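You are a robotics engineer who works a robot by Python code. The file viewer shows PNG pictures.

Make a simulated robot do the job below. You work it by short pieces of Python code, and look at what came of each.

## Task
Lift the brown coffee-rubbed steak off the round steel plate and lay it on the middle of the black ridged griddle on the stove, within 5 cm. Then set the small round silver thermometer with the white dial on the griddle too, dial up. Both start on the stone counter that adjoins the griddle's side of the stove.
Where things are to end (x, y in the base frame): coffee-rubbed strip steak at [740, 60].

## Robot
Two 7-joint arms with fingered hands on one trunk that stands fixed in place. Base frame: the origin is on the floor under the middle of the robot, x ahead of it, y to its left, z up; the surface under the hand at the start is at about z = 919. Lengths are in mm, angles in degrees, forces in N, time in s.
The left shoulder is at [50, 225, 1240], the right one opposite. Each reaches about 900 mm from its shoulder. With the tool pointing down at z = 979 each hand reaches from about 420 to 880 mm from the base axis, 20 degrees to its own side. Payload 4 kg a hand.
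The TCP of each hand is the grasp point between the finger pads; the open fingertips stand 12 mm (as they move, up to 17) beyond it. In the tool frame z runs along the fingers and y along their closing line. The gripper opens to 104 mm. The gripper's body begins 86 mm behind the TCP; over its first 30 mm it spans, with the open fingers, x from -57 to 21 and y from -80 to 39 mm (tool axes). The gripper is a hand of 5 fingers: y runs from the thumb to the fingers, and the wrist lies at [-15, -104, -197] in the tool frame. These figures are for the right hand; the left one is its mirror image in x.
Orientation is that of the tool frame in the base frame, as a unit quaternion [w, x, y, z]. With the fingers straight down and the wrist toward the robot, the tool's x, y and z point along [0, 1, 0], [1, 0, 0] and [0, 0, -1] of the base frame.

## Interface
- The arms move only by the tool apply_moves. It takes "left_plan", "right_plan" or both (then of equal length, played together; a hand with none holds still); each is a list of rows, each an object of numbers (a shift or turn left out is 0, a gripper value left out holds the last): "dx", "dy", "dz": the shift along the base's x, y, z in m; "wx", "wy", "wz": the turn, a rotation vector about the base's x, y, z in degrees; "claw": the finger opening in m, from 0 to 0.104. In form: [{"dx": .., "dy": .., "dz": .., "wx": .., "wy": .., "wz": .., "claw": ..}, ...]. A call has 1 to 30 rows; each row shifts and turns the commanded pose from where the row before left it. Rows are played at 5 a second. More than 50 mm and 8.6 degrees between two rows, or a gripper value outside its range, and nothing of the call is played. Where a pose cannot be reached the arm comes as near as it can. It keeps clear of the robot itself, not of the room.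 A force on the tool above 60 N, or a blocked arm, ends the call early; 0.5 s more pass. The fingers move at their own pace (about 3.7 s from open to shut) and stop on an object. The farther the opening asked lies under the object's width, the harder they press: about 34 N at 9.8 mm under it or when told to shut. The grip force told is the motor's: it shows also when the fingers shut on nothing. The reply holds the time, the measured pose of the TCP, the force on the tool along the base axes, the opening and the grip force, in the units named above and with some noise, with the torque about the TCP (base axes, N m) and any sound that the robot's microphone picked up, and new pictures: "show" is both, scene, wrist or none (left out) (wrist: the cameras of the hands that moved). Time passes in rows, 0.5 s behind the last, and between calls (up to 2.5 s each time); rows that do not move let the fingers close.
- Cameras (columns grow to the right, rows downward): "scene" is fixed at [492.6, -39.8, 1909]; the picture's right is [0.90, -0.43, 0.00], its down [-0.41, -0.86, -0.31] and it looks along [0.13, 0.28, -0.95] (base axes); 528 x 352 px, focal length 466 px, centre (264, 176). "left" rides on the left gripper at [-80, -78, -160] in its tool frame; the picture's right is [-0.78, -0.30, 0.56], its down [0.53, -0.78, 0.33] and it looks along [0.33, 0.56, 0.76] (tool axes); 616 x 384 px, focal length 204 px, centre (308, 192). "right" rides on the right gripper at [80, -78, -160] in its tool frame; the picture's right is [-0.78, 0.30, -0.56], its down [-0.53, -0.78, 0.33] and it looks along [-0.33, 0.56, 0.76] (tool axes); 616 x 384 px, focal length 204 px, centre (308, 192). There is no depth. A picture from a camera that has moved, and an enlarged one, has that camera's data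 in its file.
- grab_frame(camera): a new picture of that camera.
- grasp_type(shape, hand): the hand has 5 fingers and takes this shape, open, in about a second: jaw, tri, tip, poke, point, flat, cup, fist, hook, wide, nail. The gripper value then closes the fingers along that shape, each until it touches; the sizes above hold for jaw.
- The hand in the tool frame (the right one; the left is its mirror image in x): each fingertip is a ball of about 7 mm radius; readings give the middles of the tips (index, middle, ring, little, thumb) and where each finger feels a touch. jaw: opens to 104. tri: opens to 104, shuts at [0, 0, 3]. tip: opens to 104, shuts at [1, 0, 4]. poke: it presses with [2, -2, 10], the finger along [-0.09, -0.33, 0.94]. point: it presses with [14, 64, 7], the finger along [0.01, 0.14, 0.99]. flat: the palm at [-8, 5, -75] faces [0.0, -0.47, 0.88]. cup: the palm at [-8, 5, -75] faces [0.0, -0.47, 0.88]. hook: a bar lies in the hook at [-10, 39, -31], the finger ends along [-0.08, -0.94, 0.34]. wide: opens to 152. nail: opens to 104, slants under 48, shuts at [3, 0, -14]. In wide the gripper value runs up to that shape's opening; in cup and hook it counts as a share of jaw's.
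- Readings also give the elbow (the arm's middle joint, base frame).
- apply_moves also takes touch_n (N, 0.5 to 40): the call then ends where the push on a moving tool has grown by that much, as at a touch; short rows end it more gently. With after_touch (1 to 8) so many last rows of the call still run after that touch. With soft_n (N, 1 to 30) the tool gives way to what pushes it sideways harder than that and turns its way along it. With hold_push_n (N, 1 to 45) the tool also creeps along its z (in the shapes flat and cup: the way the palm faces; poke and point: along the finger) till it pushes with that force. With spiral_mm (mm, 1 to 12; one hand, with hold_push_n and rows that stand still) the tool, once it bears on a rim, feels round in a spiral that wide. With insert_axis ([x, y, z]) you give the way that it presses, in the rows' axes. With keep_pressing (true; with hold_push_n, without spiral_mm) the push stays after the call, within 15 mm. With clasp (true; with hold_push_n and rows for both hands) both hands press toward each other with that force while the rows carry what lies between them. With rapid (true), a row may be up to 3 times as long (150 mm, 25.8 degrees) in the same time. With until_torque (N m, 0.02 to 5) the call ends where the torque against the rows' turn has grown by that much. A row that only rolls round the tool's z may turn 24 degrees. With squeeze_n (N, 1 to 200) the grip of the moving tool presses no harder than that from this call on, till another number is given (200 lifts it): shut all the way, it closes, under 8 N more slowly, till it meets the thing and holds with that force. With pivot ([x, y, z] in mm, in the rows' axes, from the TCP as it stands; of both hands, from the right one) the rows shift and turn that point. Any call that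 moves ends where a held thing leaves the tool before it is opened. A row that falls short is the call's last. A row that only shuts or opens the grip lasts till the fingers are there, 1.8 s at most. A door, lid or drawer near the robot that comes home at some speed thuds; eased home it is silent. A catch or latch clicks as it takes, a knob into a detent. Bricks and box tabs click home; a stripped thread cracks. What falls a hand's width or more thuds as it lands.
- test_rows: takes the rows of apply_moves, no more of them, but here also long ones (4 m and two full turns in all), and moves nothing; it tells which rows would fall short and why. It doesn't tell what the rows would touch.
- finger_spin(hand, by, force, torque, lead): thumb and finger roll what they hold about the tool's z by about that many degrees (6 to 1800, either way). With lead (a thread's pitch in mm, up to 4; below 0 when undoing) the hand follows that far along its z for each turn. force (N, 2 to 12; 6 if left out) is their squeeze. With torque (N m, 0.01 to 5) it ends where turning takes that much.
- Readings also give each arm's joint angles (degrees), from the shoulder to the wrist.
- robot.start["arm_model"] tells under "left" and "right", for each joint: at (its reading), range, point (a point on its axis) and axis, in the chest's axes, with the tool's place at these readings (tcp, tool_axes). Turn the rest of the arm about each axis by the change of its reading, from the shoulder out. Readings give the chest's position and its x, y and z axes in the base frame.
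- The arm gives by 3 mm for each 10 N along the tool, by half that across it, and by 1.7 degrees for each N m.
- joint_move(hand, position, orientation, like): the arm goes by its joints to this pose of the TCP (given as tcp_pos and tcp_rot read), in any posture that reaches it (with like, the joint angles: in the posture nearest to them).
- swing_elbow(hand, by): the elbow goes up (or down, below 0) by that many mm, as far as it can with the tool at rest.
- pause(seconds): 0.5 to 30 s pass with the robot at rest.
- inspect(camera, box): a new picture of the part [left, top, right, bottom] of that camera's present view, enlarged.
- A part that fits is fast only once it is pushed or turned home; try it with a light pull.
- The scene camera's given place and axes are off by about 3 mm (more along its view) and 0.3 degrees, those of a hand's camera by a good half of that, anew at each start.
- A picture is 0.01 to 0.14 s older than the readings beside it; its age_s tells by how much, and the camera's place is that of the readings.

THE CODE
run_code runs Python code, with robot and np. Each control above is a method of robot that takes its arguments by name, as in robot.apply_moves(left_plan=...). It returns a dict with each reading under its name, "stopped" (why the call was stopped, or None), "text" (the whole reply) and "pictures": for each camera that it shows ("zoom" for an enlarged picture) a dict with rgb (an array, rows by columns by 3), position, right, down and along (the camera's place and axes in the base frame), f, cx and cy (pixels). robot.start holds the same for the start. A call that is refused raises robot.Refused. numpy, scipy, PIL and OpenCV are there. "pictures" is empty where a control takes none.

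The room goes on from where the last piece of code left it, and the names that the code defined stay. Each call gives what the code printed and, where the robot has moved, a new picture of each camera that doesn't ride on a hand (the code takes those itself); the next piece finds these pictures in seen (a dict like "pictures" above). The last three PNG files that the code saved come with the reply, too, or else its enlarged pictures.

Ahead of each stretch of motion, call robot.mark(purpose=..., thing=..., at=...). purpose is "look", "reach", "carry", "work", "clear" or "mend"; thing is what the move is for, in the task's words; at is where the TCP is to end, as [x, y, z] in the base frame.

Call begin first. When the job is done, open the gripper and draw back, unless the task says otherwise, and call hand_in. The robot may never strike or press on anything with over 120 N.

Request:
begin()

```text
The code runs in /workdir/runs/start0.
time: 0.0
left_tcp_pos: [478.9, 403.0, 1201.1]
left_tcp_rot: [0.0, 0.512, 0.859, -0.001]
left_contact_force: [-0.7, -0.2, -0.3]
left_torque: [0.02, 0.02, 0.04]
left_width: 103.5
left_grip_force: 0.1
left_shape: jaw
left_fingertips: [[-6.1, 57.5, 3.3], [10.6, 59.5, 3.9], [28.2, 59.9, -0.6], [42.6, 56.7, -18.3], [-0.1, -58.9, 1.2]]
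left_joint angles: [-12.8, 113.6, 27.7, 116.6, 82.8, -75.5, 67.7]
left_elbow: [102.1, 540.1, 1382.8]
right_tcp_pos: [625.1, 0.0, 1141.2]
right_tcp_rot: [0.0, 0.512, 0.859, 0.0]
right_contact_force: [-0.8, -0.4, -1.3]
right_torque: [0.03, -0.01, 0.0]
right_width: 103.7
right_grip_force: 0.1
right_shape: jaw
right_fingertips: [[6.7, 57.9, 3.0], [-11.8, 59.6, 4.3], [-28.6, 58.5, -0.3], [-43.2, 57.5, -18.7], [-0.8, -58.4, 1.8]]
right_joint angles: [75.0, 14.3, -50.4, 85.7, 51.0, -90.4, 26.2]
right_elbow: [385.3, -297.1, 1164.8]
chest position: [0.6, -0.6, 1240.2]
chest axes: [[1.0, 0.0, 0.0], [0.0, 1.0, 0.0], [0.0, 0.0, 1.0]]
at 0 s; pictures: scene
```

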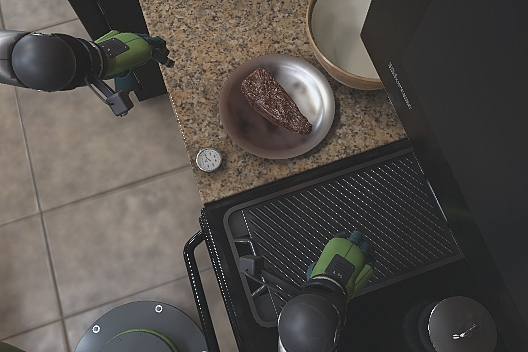

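```python
import json
from PIL import Image
s=robot.start
print(s.keys())
print({k:v for k,v in s['pictures']['scene'].items() if k!='rgb'})
print(json.dumps(s['arm_model'],default=lambda o: np.asarray(o).tolist()))
def save(p,name,scale=1):
    im=Image.fromarray(np.asarray(p['rgb']).astype(np.uint8))
    if scale!=1: im=im.resize((int(im.width*scale),int(im.height*scale)),Image.LANCZOS)
    im.save(name)
sc=robot.grab_frame(camera='scene')['pictures']['scene']
L0=robot.grab_frame(camera='left')['pictures']['left']
R0=robot.grab_frame(camera='right')['pictures']['right']
save(sc,'sc.png',2.5);save(L0,'l.png',2);save(R0,'r.png',2)
for p in (L0,R0): print({k:v for k,v in p.items() if k!='rgb'})
```

```text
dict_keys(['stopped', 'text', 'time', 'left_tcp_pos', 'left_tcp_rot', 'left_contact_force', 'left_torque', 'left_width', 'left_grip_force', 'left_shape', 'left_fingertips', 'left_joint angles', 'left_elbow', 'right_tcp_pos', 'right_tcp_rot', 'right_contact_force', 'right_torque', 'right_width', 'right_grip_force', 'right_shape', 'right_fingertips', 'right_joint angles', 'right_elbow', 'chest position', 'chest axes', 'pictures', 'arm_model'])
{'position': array([ 492.6,  -39.8, 1909. ]), 'right': array([ 0.9013, -0.4332,  0.    ]), 'down': array([-0.4124, -0.8579, -0.3065]), 'along': array([ 0.1328,  0.2762, -0.9519]), 'f': 466.4, 'cx': 264.0, 'cy': 176.0, 'age_s': 0.049}
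{"left": {"at": [-12.78, 113.64, 27.7, 116.62, 82.77, -75.45, 67.66], "range": [[-66.0, 170.0], [-23.0, 147.0], [-147.0, 147.0], [2.0, 144.0], [-164.0, 164.0], [-115.0, 115.0], [-172.0, 172.0]], "point": [[50.0, 155.0, 0.0], [50.0, 225.0, 0.0], [59.3, 321.2, 41.1], [100.2, 541.9, 141.2], [196.6, 495.7, 152.4], [379.8, 366.2, 157.1], [408.9, 381.9, 113.2]], "axis": [[0.0, -1.0, 0.0], [0.9752, 0.0, -0.2213], [-0.0887, -0.9161, -0.391], [0.2738, 0.355, -0.8939], [-0.8164, 0.5771, -0.0209], [-0.4699, -0.685, -0.5567], [-0.5299, -0.2854, 0.7986]], "slides": [false, false, false, false, false, false, false], "tcp": [478.9, 402.5, -40.1], "tool_axes": [[-0.4744, 0.8803, -0.0001], [0.8803, 0.4744, 0.0001], [0.0002, -0.0001, -1.0]]}, "right": {"at": [74.96, 14.25, -50.44, 85.7, 51.01, -90.41, 26.25], "range": [[-66.0, 170.0], [-23.0, 147.0], [-147.0, 147.0], [2.0, 144.0], [-164.0, 164.0], [-115.0, 115.0], [-172.0, 172.0]], "point": [[50.0, -155.0, 0.0], [50.0, -225.0, 0.0], [148.3, -250.8, -26.4], [384.6, -296.2, -76.7], [446.8, -225.5, -25.0], [540.6, -62.4, 97.4], [569.7, -46.8, 53.5]], "axis": [[0.0, -1.0, 0.0], [-0.2595, 0.0, -0.9657], [0.936, -0.2462, -0.2515], [0.0487, -0.6173, 0.7852], [0.4177, 0.7267, 0.5454], [0.7358, -0.6227, 0.2661], [0.53, 0.285, -0.7987]], "slides": [false, false, false, false, false, false, false], "tcp": [625.5, 0.2, -99.9], "tool_axes": [[-0.4736, 0.8808, 0.0], [0.8808, 0.4736, -0.0001], [-0.0001, 0.0, -1.0]]}}
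{'position': array([ 449.4,  295. , 1360.7]), 'right': array([ 0.1091, -0.8242, -0.5556]), 'down': array([-0.9371,  0.1011, -0.334 ]), 'along': array([ 0.3314,  0.5572, -0.7614]), 'f': 204.5, 'cx': 308.0, 'cy': 192.0, 'age_s': 0.036}
{'position': array([ 519.1,   34.1, 1301.7]), 'right': array([ 0.628 , -0.5441,  0.5564]), 'down': array([-0.431 , -0.8385, -0.3334]), 'along': array([ 0.6479, -0.0305, -0.7612]), 'f': 204.5, 'cx': 308.0, 'cy': 192.0, 'age_s': 0.036}
at 0 s; pictures: sc.png, l.png, r.png
```

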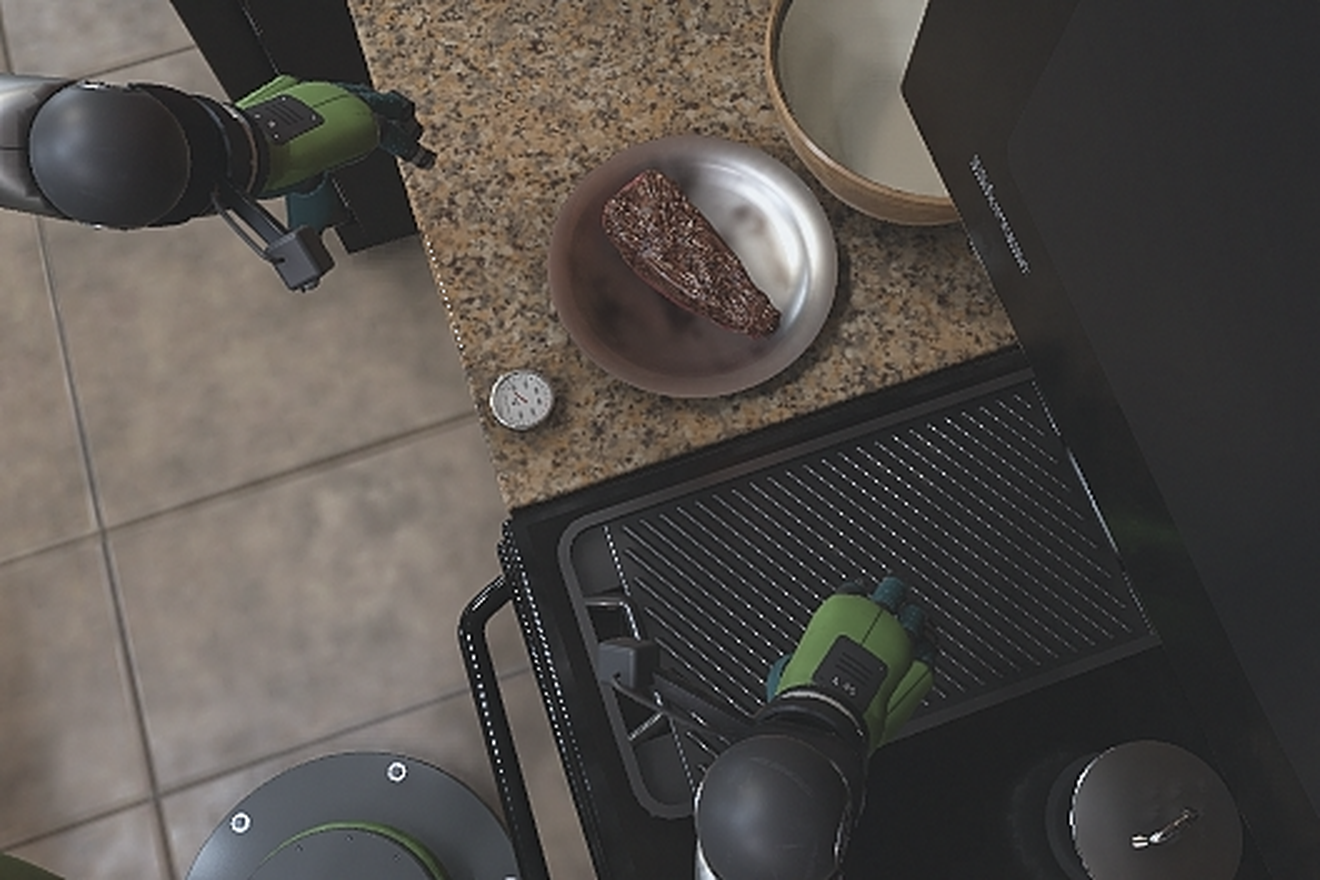

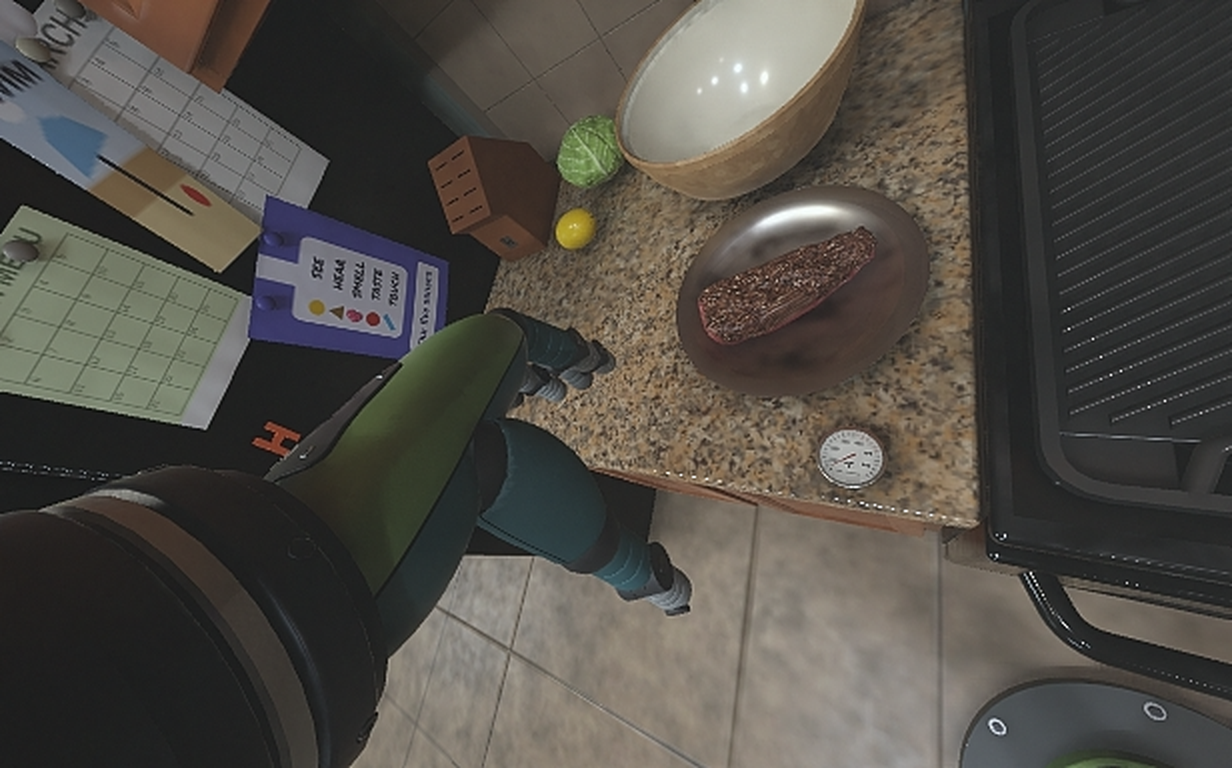

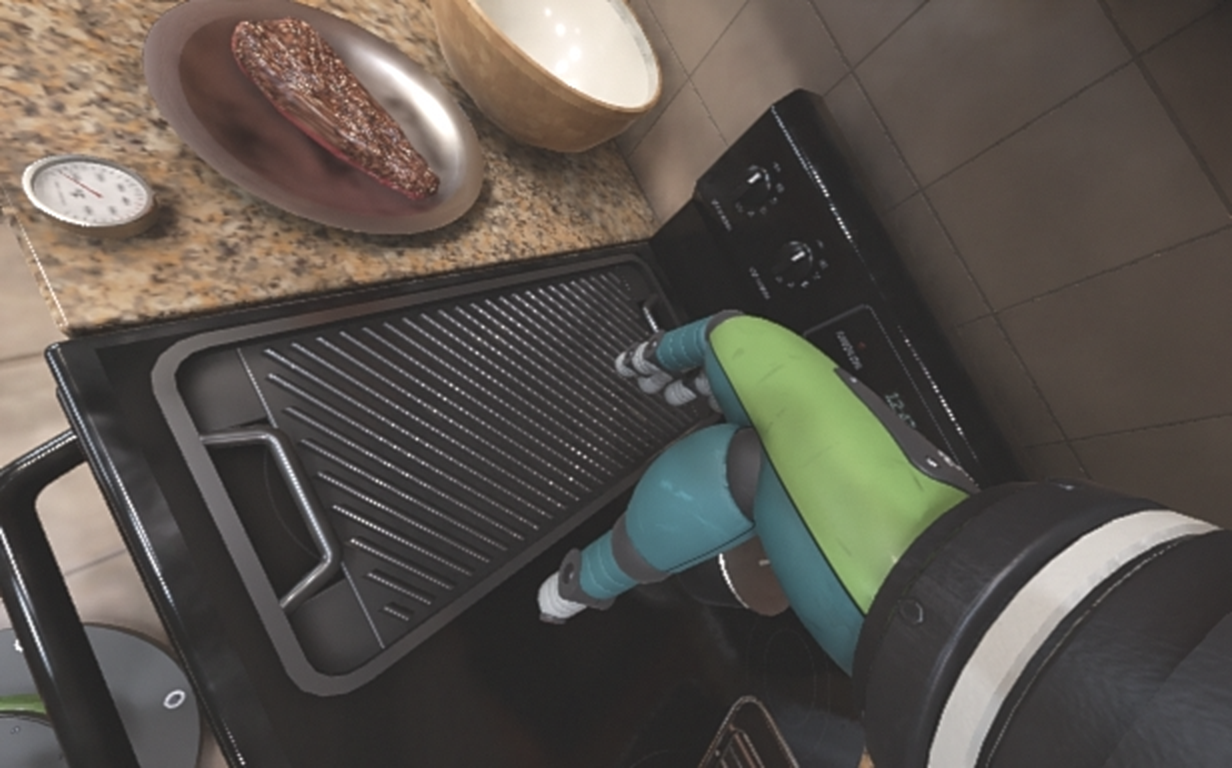

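```python
def zoom(cam,box):
    return robot.inspect(camera=cam,box=box)['pictures']['zoom']
zs=zoom('scene',[210,45,345,165]); zl=zoom('left',[330,80,475,205]); zr=zoom('right',[60,0,250,125])
for n,p in (('zs',zs),('zl',zl),('zr',zr)):
    print(p['rgb'].shape,{k:v for k,v in p.items() if k!='rgb'}); save(p,n+'.png')
```

```text
(352, 528, 3) {'position': array([ 492.6,  -39.8, 1909. ]), 'right': array([ 0.9013, -0.4332,  0.    ]), 'down': array([-0.4124, -0.8579, -0.3065]), 'along': array([ 0.1328,  0.2762, -0.9519]), 'f': 1368.0, 'cx': 224.4, 'cy': 384.3, 'age_s': 0.049}
(384, 616, 3) {'position': array([ 449.4,  295. , 1360.7]), 'right': array([ 0.1091, -0.8242, -0.5556]), 'down': array([-0.9371,  0.1011, -0.334 ]), 'along': array([ 0.3314,  0.5572, -0.7614]), 'f': 628.2, 'cx': 17.7, 'cy': 344.1, 'age_s': 0.036}
(384, 616, 3) {'position': array([ 519.1,   34.1, 1301.7]), 'right': array([ 0.628 , -0.5441,  0.5564]), 'down': array([-0.431 , -0.8385, -0.3334]), 'along': array([ 0.6479, -0.0305, -0.7612]), 'f': 628.2, 'cx': 778.0, 'cy': 589.8, 'age_s': 0.036}
at 0 s; pictures: zs.png, zl.png, zr.png
```

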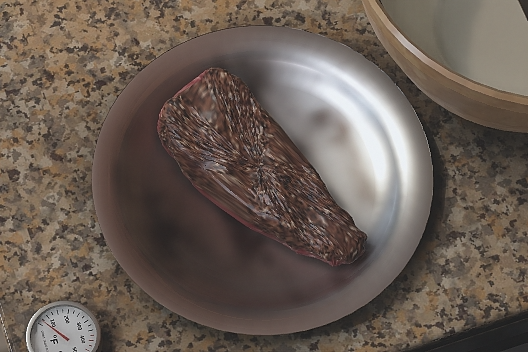

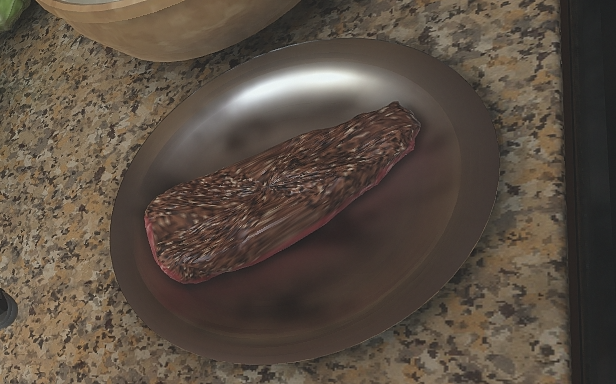

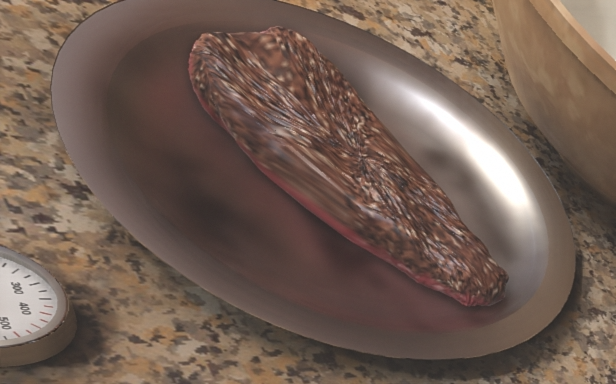

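```python
ts=zoom('scene',[175,138,241,182]); tl=zoom('left',[385,203,467,254]); tr=zoom('right',[0,65,100,128])
for n,p in (('ts',ts),('tl',tl),('tr',tr)):
    print(p['rgb'].shape,p['f'],p['cx'],p['cy']); save(p,n+'.png',2)
```

```text
(352, 528, 3) 3730.9 712.0 304.0
(384, 616, 3) 1536.2 -578.4 -82.2
(384, 616, 3) 1246.5 1877.3 774.1
at 0 s; pictures: ts.png, tl.png, tr.png
```

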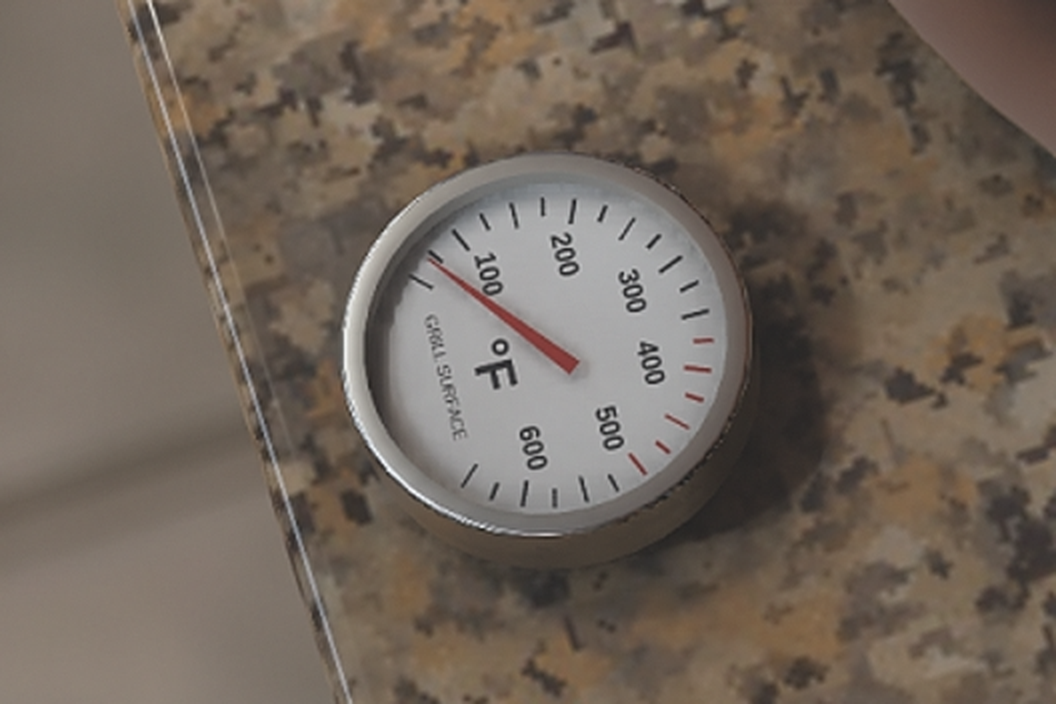

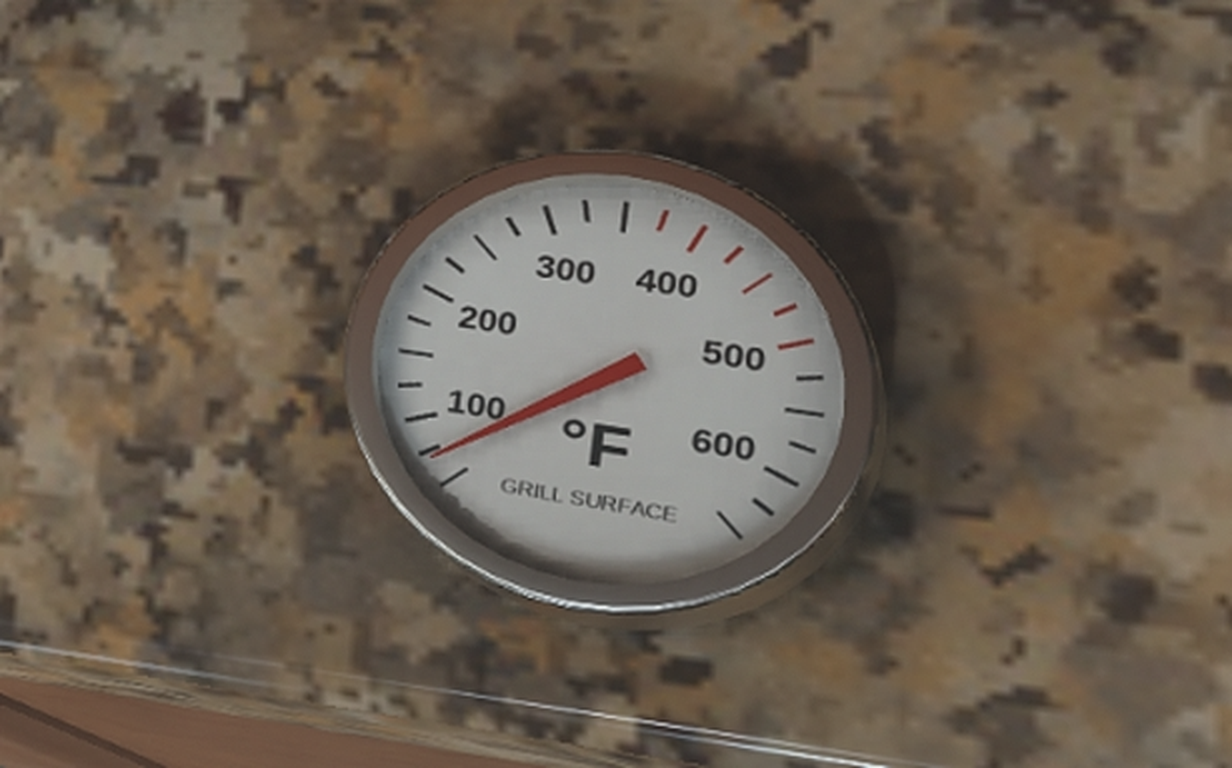

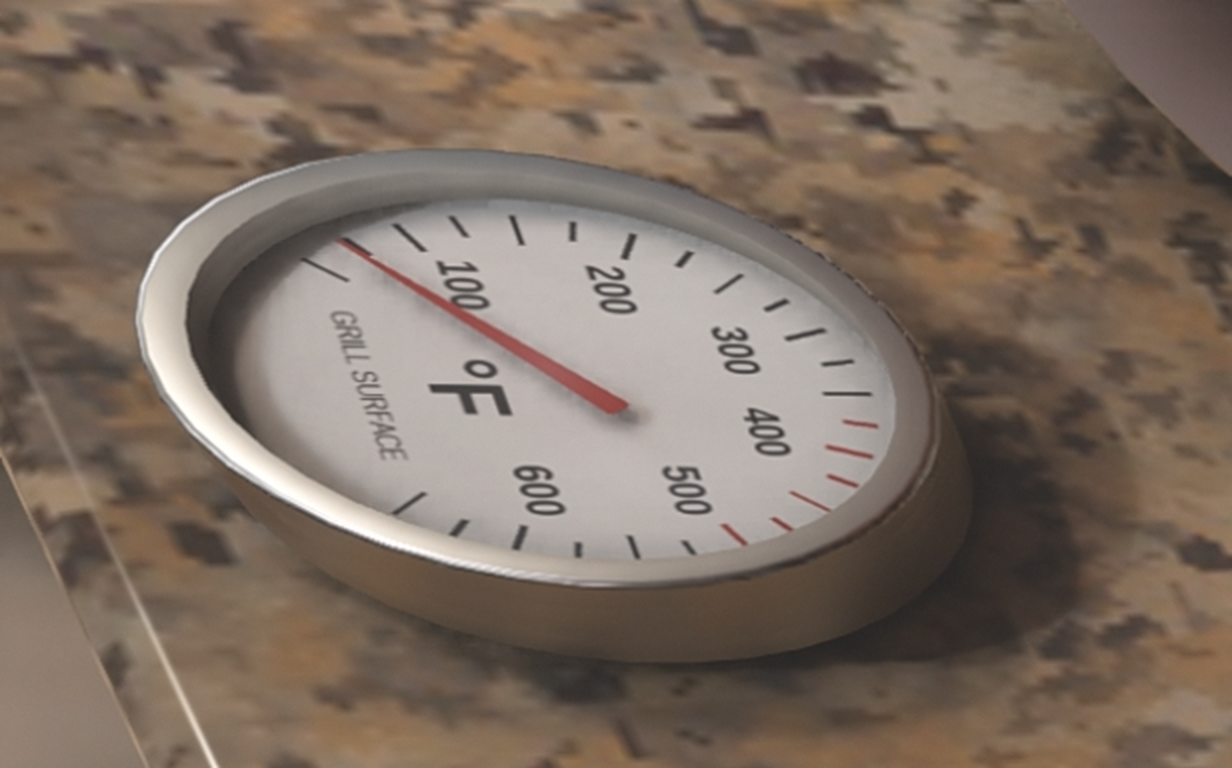

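```python
def ray(p,u,v):
    d=np.array(p['along'])+np.array(p['right'])*(u-p['cx'])/p['f']+np.array(p['down'])*(v-p['cy'])/p['f']
    return np.array(p['position'],float),d/np.linalg.norm(d)
def onz(p,u,v,z):
    o,d=ray(p,u,v); return o+d*(z-o[2])/d[2]
def tri(*obs):
    A=np.zeros((3,3));b=np.zeros(3);rs=[]
    for p,u,v in obs:
        o,d=ray(p,u,v);M=np.eye(3)-np.outer(d,d);A+=M;b+=M@o;rs.append((o,M))
    X=np.linalg.solve(A,b)
    return X.round(1),[round(float(np.linalg.norm(M@(X-o))),1) for o,M in rs]
def proj(p,X):
    d=np.asarray(X,float)-p['position'];z=d@p['along']
    return np.stack([p['cx']+p['f']*(d@p['right'])/z,p['cy']+p['f']*(d@p['down'])/z],-1)
print('needle tail',tri((ts,575/2,367/2),(tl,641/2,361/2),(tr,621/2,408/2)))
print('deg',tri((ts,500/2,347/2),(tl,574/2,429/2),(tr,482/2,369/2)))
print('counter spot',tri((ts,355/2,507/2),(tl,686/2,671/2),(tr,202/2,543/2)))
print('counter spot2',tri((ts,612/2,38/2),(tl,182/2,115/2),(tr,735/2,122/2)))
print('steak tip',tri((zs,366,236),(zl,398,102),(zr,507,275)))
print('steak corner',tri((zs,213,68),(zl,146,210),(zr,277,28)))
print('steak centre',tri((zs,257,168),(zl,272,187),(zr,358,160)))
print('griddle corner',tri((sc,607/2.5,527/2.5),(L0,1061/2,433/2),(R0,239/2,349/2)))
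import cv2
def ortho(p,z,x0,x1,y0,y1,k=3):
    xs=np.arange(x1,x0,-1/k);ys=np.arange(y1,y0,-1/k)
    X,Y=np.meshgrid(xs,ys,indexing='ij');P=np.stack([X,Y,np.full_like(X,z)],-1)
    uv=proj(p,P).astype(np.float32)-0.5
    im=cv2.remap(np.asarray(p['rgb']).astype(np.uint8),uv[...,0],uv[...,1],cv2.INTER_CUBIC)
    return im
def grid(im,x0,x1,y0,y1,k,step=20):
    im=im.copy()
    for x in range(int(np.ceil(x0/step)*step),int(x1),step):
        r=int((x1-x)*k); cv2.putText(im,str(x),(0,r),0,0.4,(255,255,0)); 
        for y in range(int(np.ceil(y0/step)*step),int(y1),step):
            cv2.circle(im,(int((y1-y)*k),r),1,(0,255,255),-1)
    for y in range(int(np.ceil(y0/step)*step),int(y1),step):
        c=int((y1-y)*k); cv2.putText(im,str(y),(c-10,12),0,0.4,(255,255,0))
    return im
b=(540,820,220,500)
for n,p in (('a',zs),('b',zl),('c',zr)):
    Image.fromarray(grid(ortho(p,935,*b,3),*b,3)).save(n+'.png')
```

```text
needle tail (array([536.9, 328.8, 929.5]), [1.6, 1.4, 2.0])
deg (array([528.8, 336.7, 927.7]), [1.6, 1.5, 2.0])
counter spot (array([501.4, 327.8, 916.4]), [1.5, 1.6, 2.2])
counter spot2 (array([566.1, 378.9, 917.8]), [4.2, 9.8, 5.9])
steak tip (array([777. , 303.2, 941.1]), [1.5, 0.7, 1.8])
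steak corner (array([730.3, 482.1, 949.8]), [2.8, 1.8, 4.2])
steak centre (array([723.8, 385.1, 952.2]), [1.2, 1.4, 2.5])
griddle corner (array([552.4, 194.4, 931. ]), [2.2, 0.6, 2.1])
at 0 s; pictures: a.png, b.png, c.png
```

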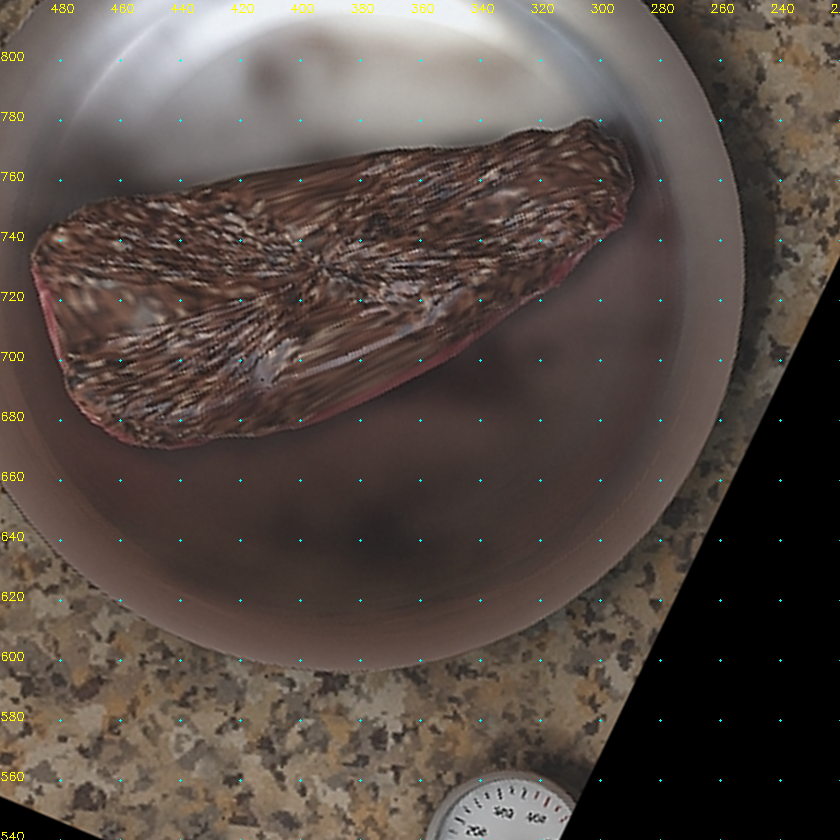

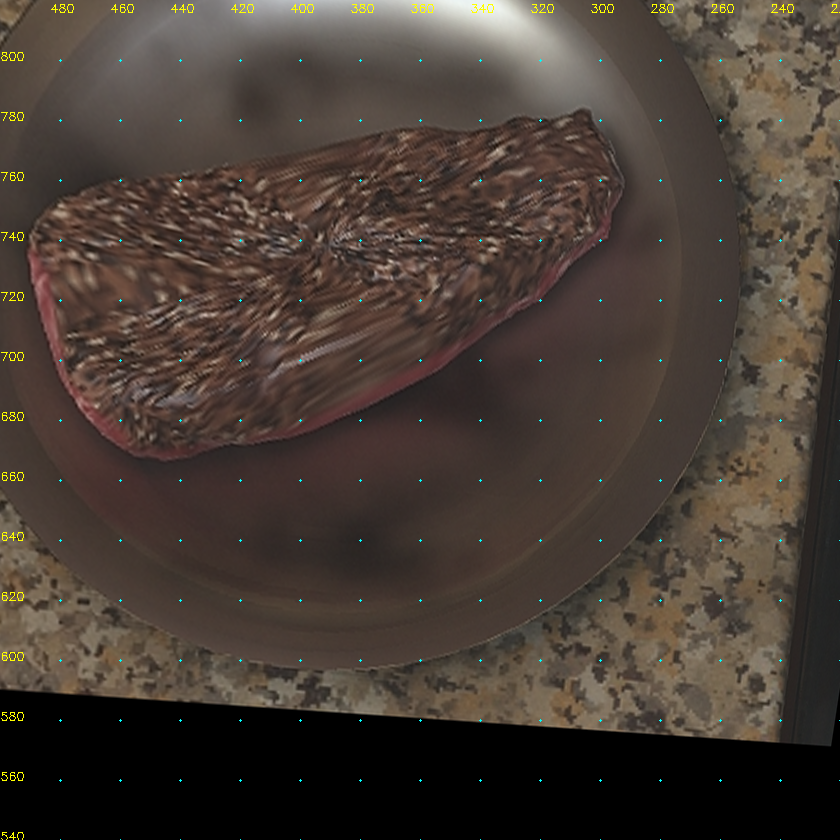

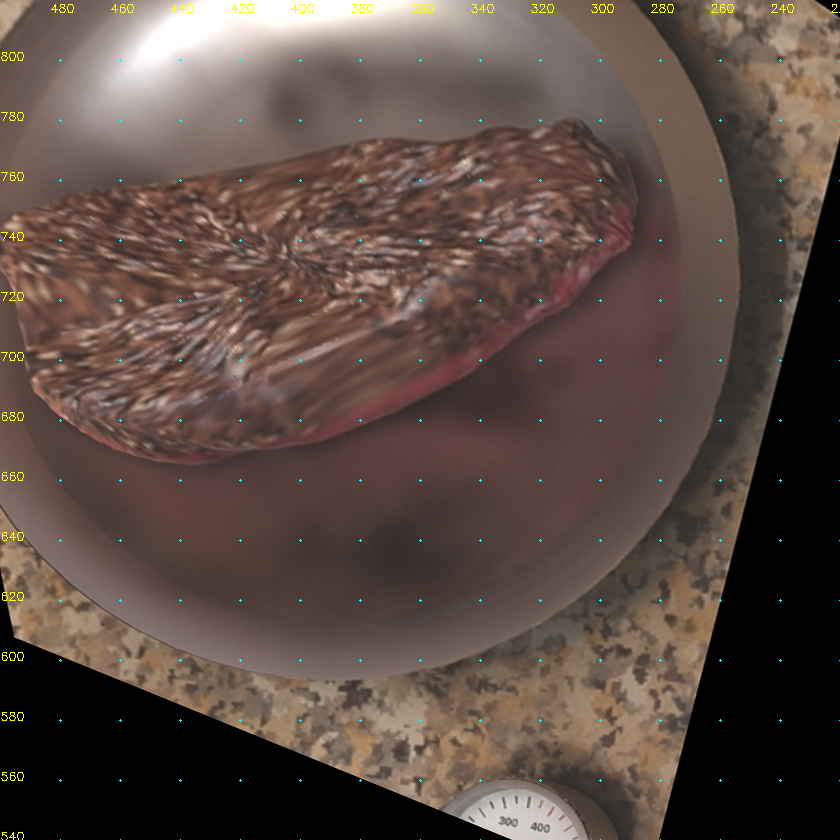

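```python
b=(420,1100,-200,760)
for n,p in (('a',sc),('b',L0),('c',R0)):
    im=ortho(p,930,*b,1.3); im=np.clip(255*(im/255.)**0.7,0,255).astype(np.uint8)
    Image.fromarray(grid(im,*b,1.3,40)).save(n+'.png')
```

```text
at 0 s; pictures: a.png, b.png, c.png
```

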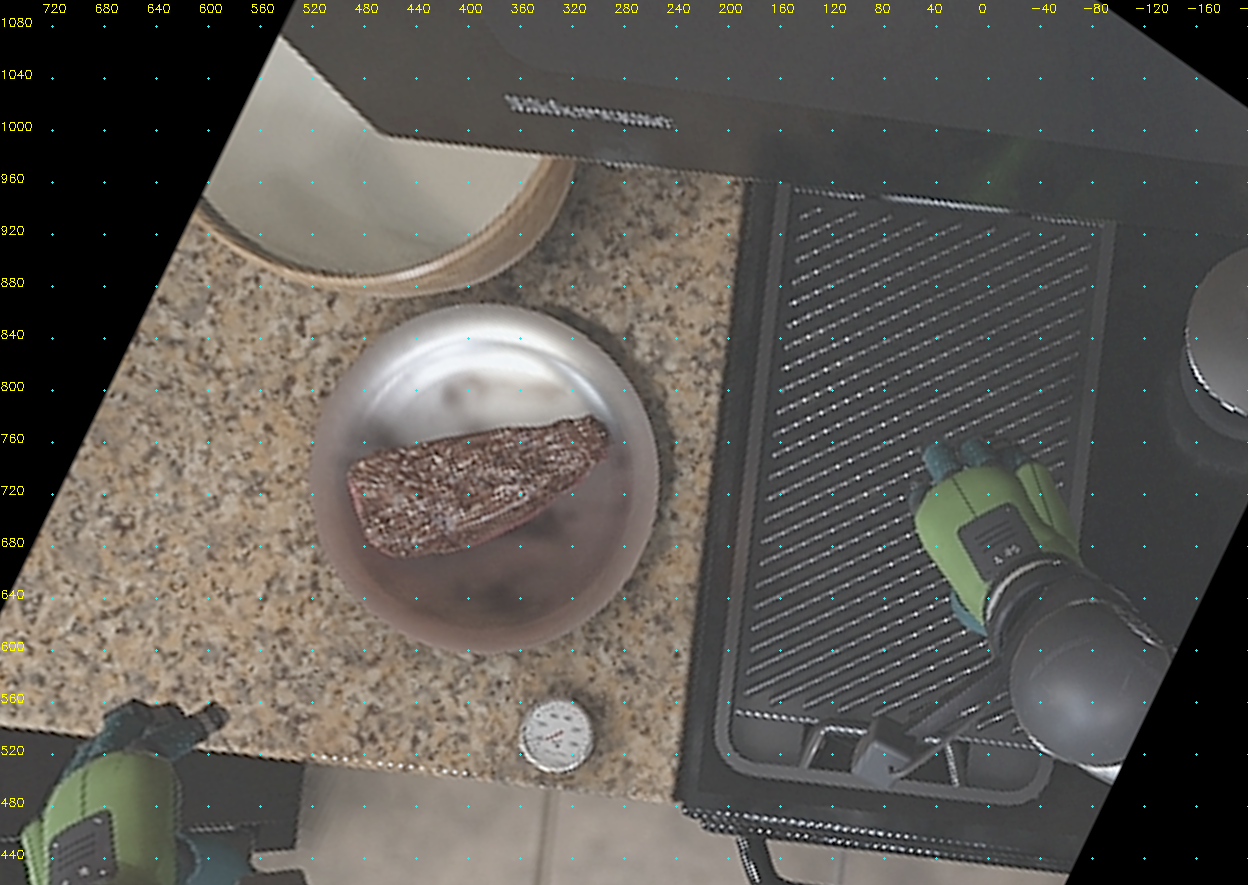

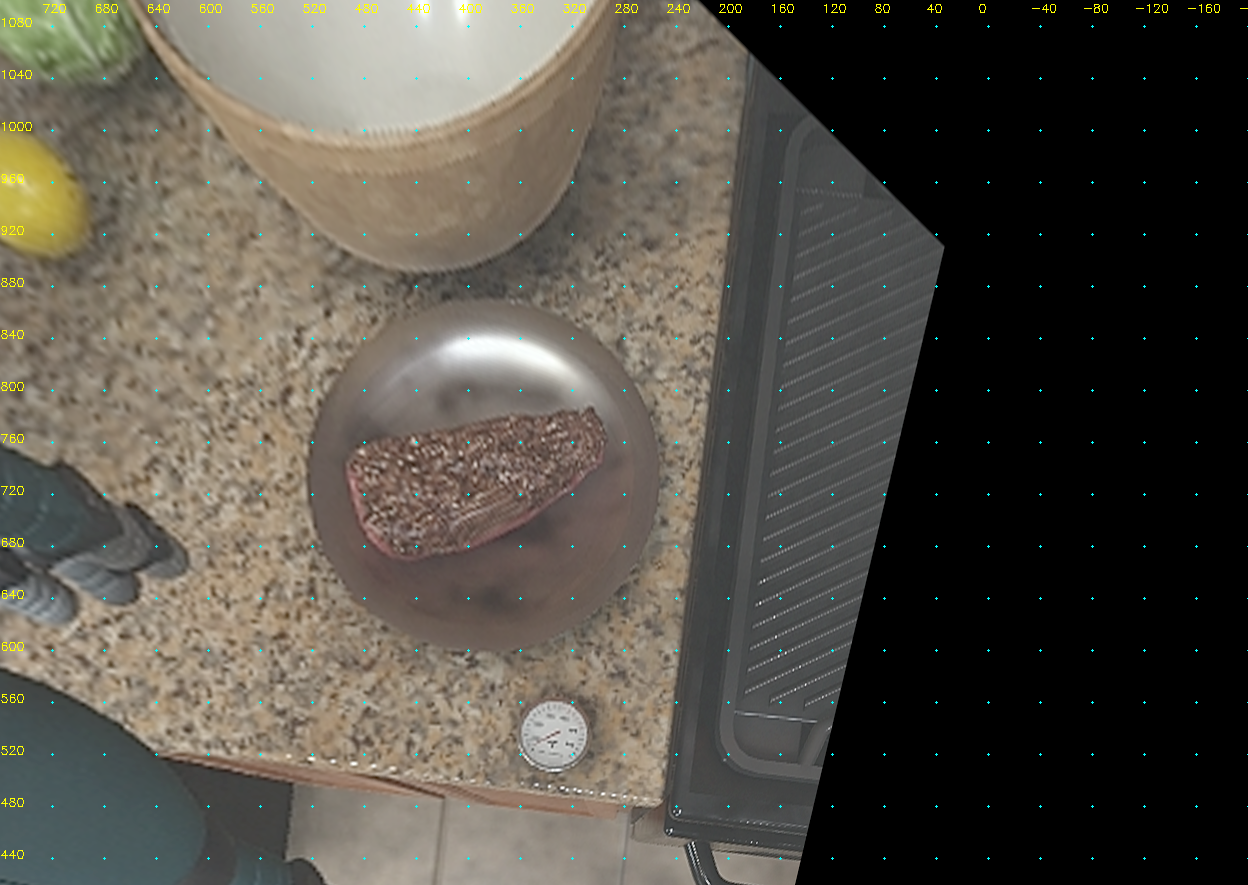

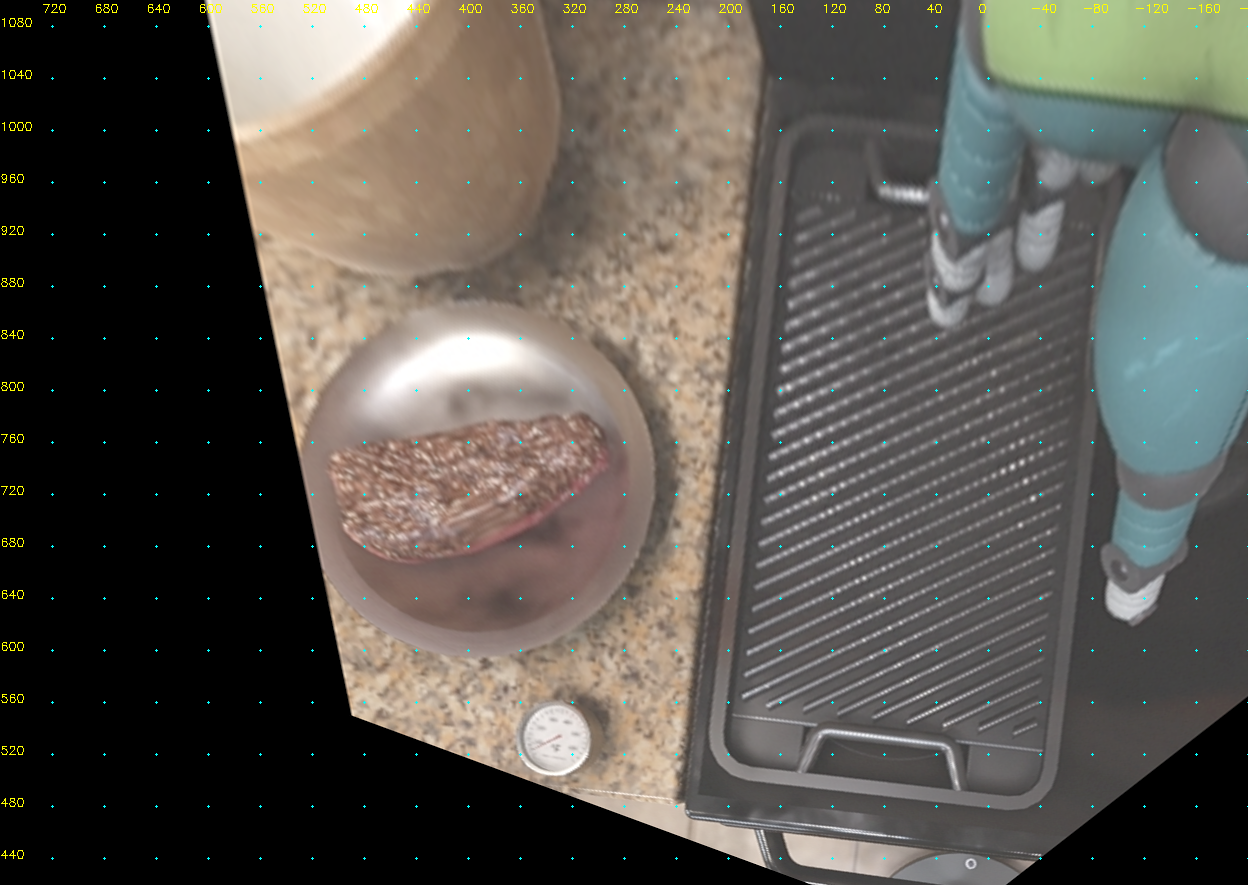

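```python
from scipy.spatial.transform import Rotation as Rot
from scipy.optimize import least_squares
def gray(im): return cv2.cvtColor(im,cv2.COLOR_RGB2GRAY).astype(np.float32)
def zoom_at(cam,full,X,half):
    P=np.array([[X[0]+a*half,X[1]+b*half,X[2]] for a in(-1,1) for b in(-1,1)])
    uv=proj(full,P);H,W=full['rgb'].shape[:2]
    box=[int(max(0,uv[:,0].min())),int(max(0,uv[:,1].min())),int(min(W,uv[:,0].max()+1)),int(min(H,uv[:,1].max()+1))]
    return zoom(cam,box)
def match(pa,pb,X,h=14,sr=12,k=3):
    A=gray(ortho(pa,X[2],X[0]-h,X[0]+h,X[1]-h,X[1]+h,k));B=gray(ortho(pb,X[2],X[0]-h-sr,X[0]+h+sr,X[1]-h-sr,X[1]+h+sr,k))
    A=cv2.GaussianBlur(A,(0,0),1.5);B=cv2.GaussianBlur(B,(0,0),1.5)
    r=cv2.matchTemplate(B,A,cv2.TM_CCOEFF_NORMED);_,m,_,l=cv2.minMaxLoc(r)
    return np.array([X[0]+sr-l[1]/k,X[1]+sr-l[0]/k,X[2]]),m
obs=[]
for X in [(520,275,916),(570,275,916),(620,265,916),(570,380,916),(530,400,916),(580,440,916),(530,460,916),(830,250,916),(890,280,916),(930,240,916),(750,237,916)]:
    X=np.array(X,float)
    a=zoom_at('scene',sc,X,35);l=zoom_at('left',L0,X,35);r=zoom_at('right',R0,X,35)
    Xl,ml=match(a,l,X);Xr,mr=match(a,r,X)
    o=[(sc,*proj(sc,X)),(L0,*proj(L0,Xl)),(R0,*proj(R0,Xr))]
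    print(X,round(ml,2),round(mr,2),tri(*o),tri(*o[1:]),tri(*o[:2]))
    if min(ml,mr)>0.7: obs.append(o)
```

```text
[520. 275. 916.] 1.0 0.99 (array([519.1, 276.2, 915.7]), [1.4, 1.5, 2.1]) (array([518.6, 276.7, 916.3]), [1.7, 1.7]) (array([520.6, 276.7, 911.1]), [0.5, 0.5])
[570. 275. 916.] 0.99 0.99 (array([569.3, 276.3, 915.3]), [1.4, 1.3, 1.9]) (array([568.8, 276.8, 916.1]), [1.5, 1.5]) (array([570.9, 276.6, 911.8]), [0.6, 0.6])
[620. 265. 916.] 1.0 1.0 (array([619.4, 266.4, 915. ]), [1.4, 1.3, 1.9]) (array([618.8, 266.8, 916.1]), [1.4, 1.4]) (array([621. , 266.5, 912.5]), [0.7, 0.7])
[570. 380. 916.] 0.99 1.0 (array([569. , 381.3, 916. ]), [1.7, 1.4, 2.0]) (array([568.4, 381.9, 916.4]), [1.5, 1.5]) (array([571.1, 383.1, 909.8]), [0.7, 0.7])
[530. 400. 916.] 0.99 0.64 (array([529.2, 401.3, 916.1]), [1.5, 1.3, 1.5]) (array([528.8, 402. , 916.1]), [1.2, 1.2]) (array([530.8, 403.9, 908.1]), [0.7, 0.7])
[580. 440. 916.] 1.0 1.0 (array([578.6, 440.6, 917.3]), [1.7, 1.3, 2.1]) (array([577.9, 441.1, 917.6]), [1.5, 1.5]) (array([580.9, 443. , 911.1]), [0.8, 0.8])
[530. 460. 916.] 1.0 0.05 (array([527.2, 464.1, 906.8]), [3.2, 4.5, 7.7]) (array([525.4, 462.9, 908.2]), [6.1, 6.1]) (array([530.7, 464.1, 909. ]), [0.7, 0.7])
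[830. 250. 916.] 1.0 1.0 (array([830.3, 251.6, 914.4]), [1.2, 1.1, 1.4]) (array([829.3, 252. , 915.5]), [1.1, 1.1]) (array([831.3, 251.3, 914. ]), [0.8, 0.8])
[890. 280. 916.] 0.99 1.0 (array([890.4, 281.7, 914.4]), [1.3, 1.1, 1.5]) (array([889.1, 282. , 915.7]), [1.1, 1.1]) (array([891.3, 281.3, 914.2]), [0.9, 0.9])
[930. 240. 916.] 1.0 0.99 (array([930.7, 241.7, 914.2]), [1.2, 1.1, 1.4]) (array([929.4, 242. , 915.4]), [1.1, 1.1]) (array([931.4, 241.2, 914.3]), [0.9, 0.9])
[750. 237. 916.] 0.99 1.0 (array([750.1, 238.5, 914.6]), [1.2, 1.3, 1.6]) (array([749.3, 238.9, 915.7]), [1.3, 1.3]) (array([751.2, 238.2, 913.9]), [0.9, 0.9])
at 0 s; pictures: 041_zoom.png, 042_zoom.png, 043_zoom.png
```

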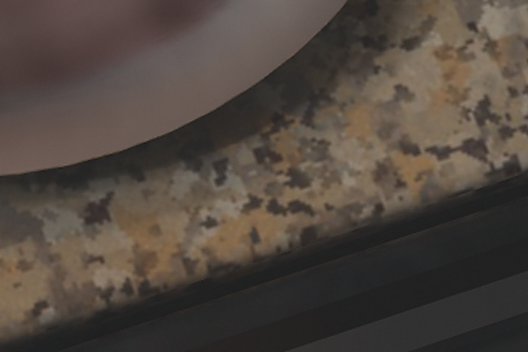

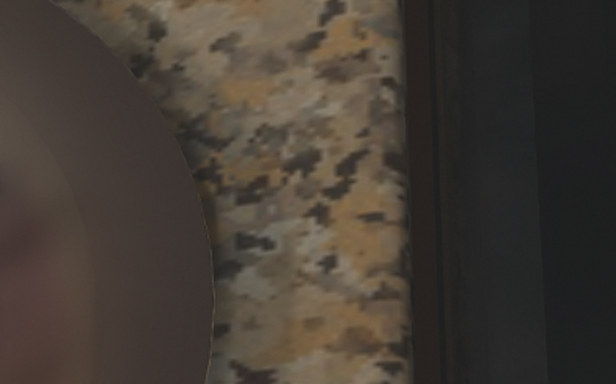

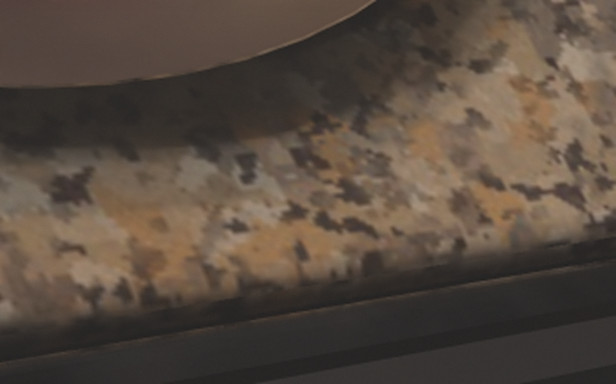

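```python
def adj(p,d):
    q=dict(p);R=Rot.from_rotvec(np.radians(d[3:6]))
    q['position']=p['position']+d[:3]
    for k in('right','down','along'): q[k]=R.apply(p[k])
    return q
X0=np.array([tri(*o)[0] for o in obs])
def res(v):
    D=v[:18].reshape(3,6);z=v[18];P=v[19:].reshape(-1,2);r=[]
    for o,xy in zip(obs,P):
        for i,(p,u,w) in enumerate(o):
            r+=list((proj(adj(p,D[i]),[*xy,z])-[u,w])/0.12)
    for i,s_ in enumerate((1,.65,.65)): r+=list(D[i,:3]/(2.5*s_))+list(D[i,3:]/(.25*s_))
    return np.array(r)
so=least_squares(res,np.r_[np.zeros(18),915,X0[:,:2].ravel()])
D=so.x[:18].reshape(3,6);print(D.round(2),so.x[18],so.cost)
a=adj(zoom_at('scene',sc,[725,392,940],80),D[0]);l=adj(zoom_at('left',L0,[725,392,940],80),D[1]);r=adj(zoom_at('right',R0,[725,392,940],80),D[2])
b=(655,795,280,500);k=4
def ncc(A,B,s):
    f=lambda x:cv2.GaussianBlur(x,(0,0),s)
    ma,mb=f(A),f(B);return (f(A*B)-ma*mb)/np.sqrt((f(A*A)-ma*ma+4)*(f(B*B)-mb*mb+4))
Z=np.arange(915,962,0.5);S=[]
for z in Z:
    g=[cv2.GaussianBlur(gray(ortho(p,z,*b,k)),(0,0),1.5) for p in(a,l,r)]
    g=[x-cv2.GaussianBlur(x,(0,0),8) for x in g]
    S.append(ncc(g[0],g[1],8)+ncc(g[0],g[2],8)+ncc(g[1],g[2],8))
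S=np.array(S);Hm=Z[S.argmax(0)];C=S.max(0)/3
for y in(440,420,400,380,360):
    print(y,[(x,Hm[int((b[1]-x)*k),int((b[3]-y)*k)]) for x in range(668,780,4) if C[int((b[1]-x)*k),int((b[3]-y)*k)]>0.45])
col=cv2.applyColorMap(np.clip((Hm-915)/45*255,0,255).astype(np.uint8),cv2.COLORMAP_TURBO)[...,::-1].copy();col[C<0.4]=0
Image.fromarray(np.vstack([grid(col,*b,k),grid(ortho(a,945,*b,k),*b,k)])).save('a.png')
save(r,'b.png',2)
```

```text
[[ 0.6   0.21  0.48  0.05  0.09  0.04]
 [-1.12 -0.82  0.39 -0.    0.02 -0.01]
 [ 0.87  0.74 -0.59 -0.02 -0.1  -0.07]] 916.6358125707382 3.318826071635089
440 [(676, np.float64(952.5)), (680, np.float64(953.0)), (684, np.float64(954.0)), (688, np.float64(953.0)), (692, np.float64(953.0)), (696, np.float64(952.5)), (700, np.float64(953.0)), (704, np.float64(953.5)), (708, np.float64(953.5)), (712, np.float64(954.0)), (716, np.float64(954.5)), (720, np.float64(954.5)), (724, np.float64(954.0)), (728, np.float64(953.0)), (732, np.float64(951.0)), (736, np.float64(951.0)), (740, np.float64(950.5)), (744, np.float64(950.5)), (748, np.float64(951.0)), (752, np.float64(929.0))]
420 [(672, np.float64(928.5)), (676, np.float64(948.0)), (680, np.float64(949.5)), (684, np.float64(951.0)), (688, np.float64(951.0)), (692, np.float64(951.0)), (696, np.float64(951.5)), (700, np.float64(951.5)), (704, np.float64(952.0)), (708, np.float64(952.5)), (712, np.float64(952.5)), (716, np.float64(952.0)), (720, np.float64(951.0)), (724, np.float64(950.0)), (728, np.float64(949.5)), (732, np.float64(949.0)), (736, np.float64(949.5)), (740, np.float64(950.5)), (744, np.float64(951.0)), (748, np.float64(951.0)), (752, np.float64(950.5))]
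400 [(676, np.float64(925.0)), (680, np.float64(924.5)), (684, np.float64(943.0)), (688, np.float64(949.0)), (692, np.float64(949.5)), (696, np.float64(951.5)), (700, np.float64(952.0)), (704, np.float64(952.5)), (708, np.float64(952.5)), (712, np.float64(952.0)), (716, np.float64(950.5)), (720, np.float64(950.0)), (724, np.float64(949.0)), (728, np.float64(949.5)), (732, np.float64(949.5)), (736, np.float64(951.0)), (740, np.float64(951.5)), (744, np.float64(951.5)), (748, np.float64(951.5)), (752, np.float64(951.0)), (756, np.float64(917.0))]
380 [(684, np.float64(924.0)), (688, np.float64(923.0)), (692, np.float64(922.5)), (696, np.float64(951.5)), (700, np.float64(952.0)), (704, np.float64(952.0)), (708, np.float64(951.5)), (712, np.float64(951.0)), (716, np.float64(950.5)), (720, np.float64(950.5)), (724, np.float64(951.5)), (728, np.float64(953.0)), (732, np.float64(954.5)), (736, np.float64(954.5)), (740, np.float64(954.0)), (744, np.float64(953.5)), (748, np.float64(952.5)), (752, np.float64(951.5)), (756, np.float64(950.5)), (760, np.float64(949.0)), (764, np.float64(948.0))]
360 [(696, np.float64(923.5)), (700, np.float64(922.5)), (704, np.float64(950.0)), (708, np.float64(951.5)), (712, np.float64(951.5)), (716, np.float64(952.0)), (720, np.float64(953.0)), (724, np.float64(954.0)), (728, np.float64(954.5)), (732, np.float64(954.0)), (736, np.float64(953.0)), (740, np.float64(952.0)), (744, np.float64(951.5)), (748, np.float64(951.5)), (752, np.float64(951.5)), (756, np.float64(952.0)), (760, np.float64(952.0)), (764, np.float64(951.0)), (768, np.float64(950.0))]
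at 0 s; pictures: a.png, b.png
```

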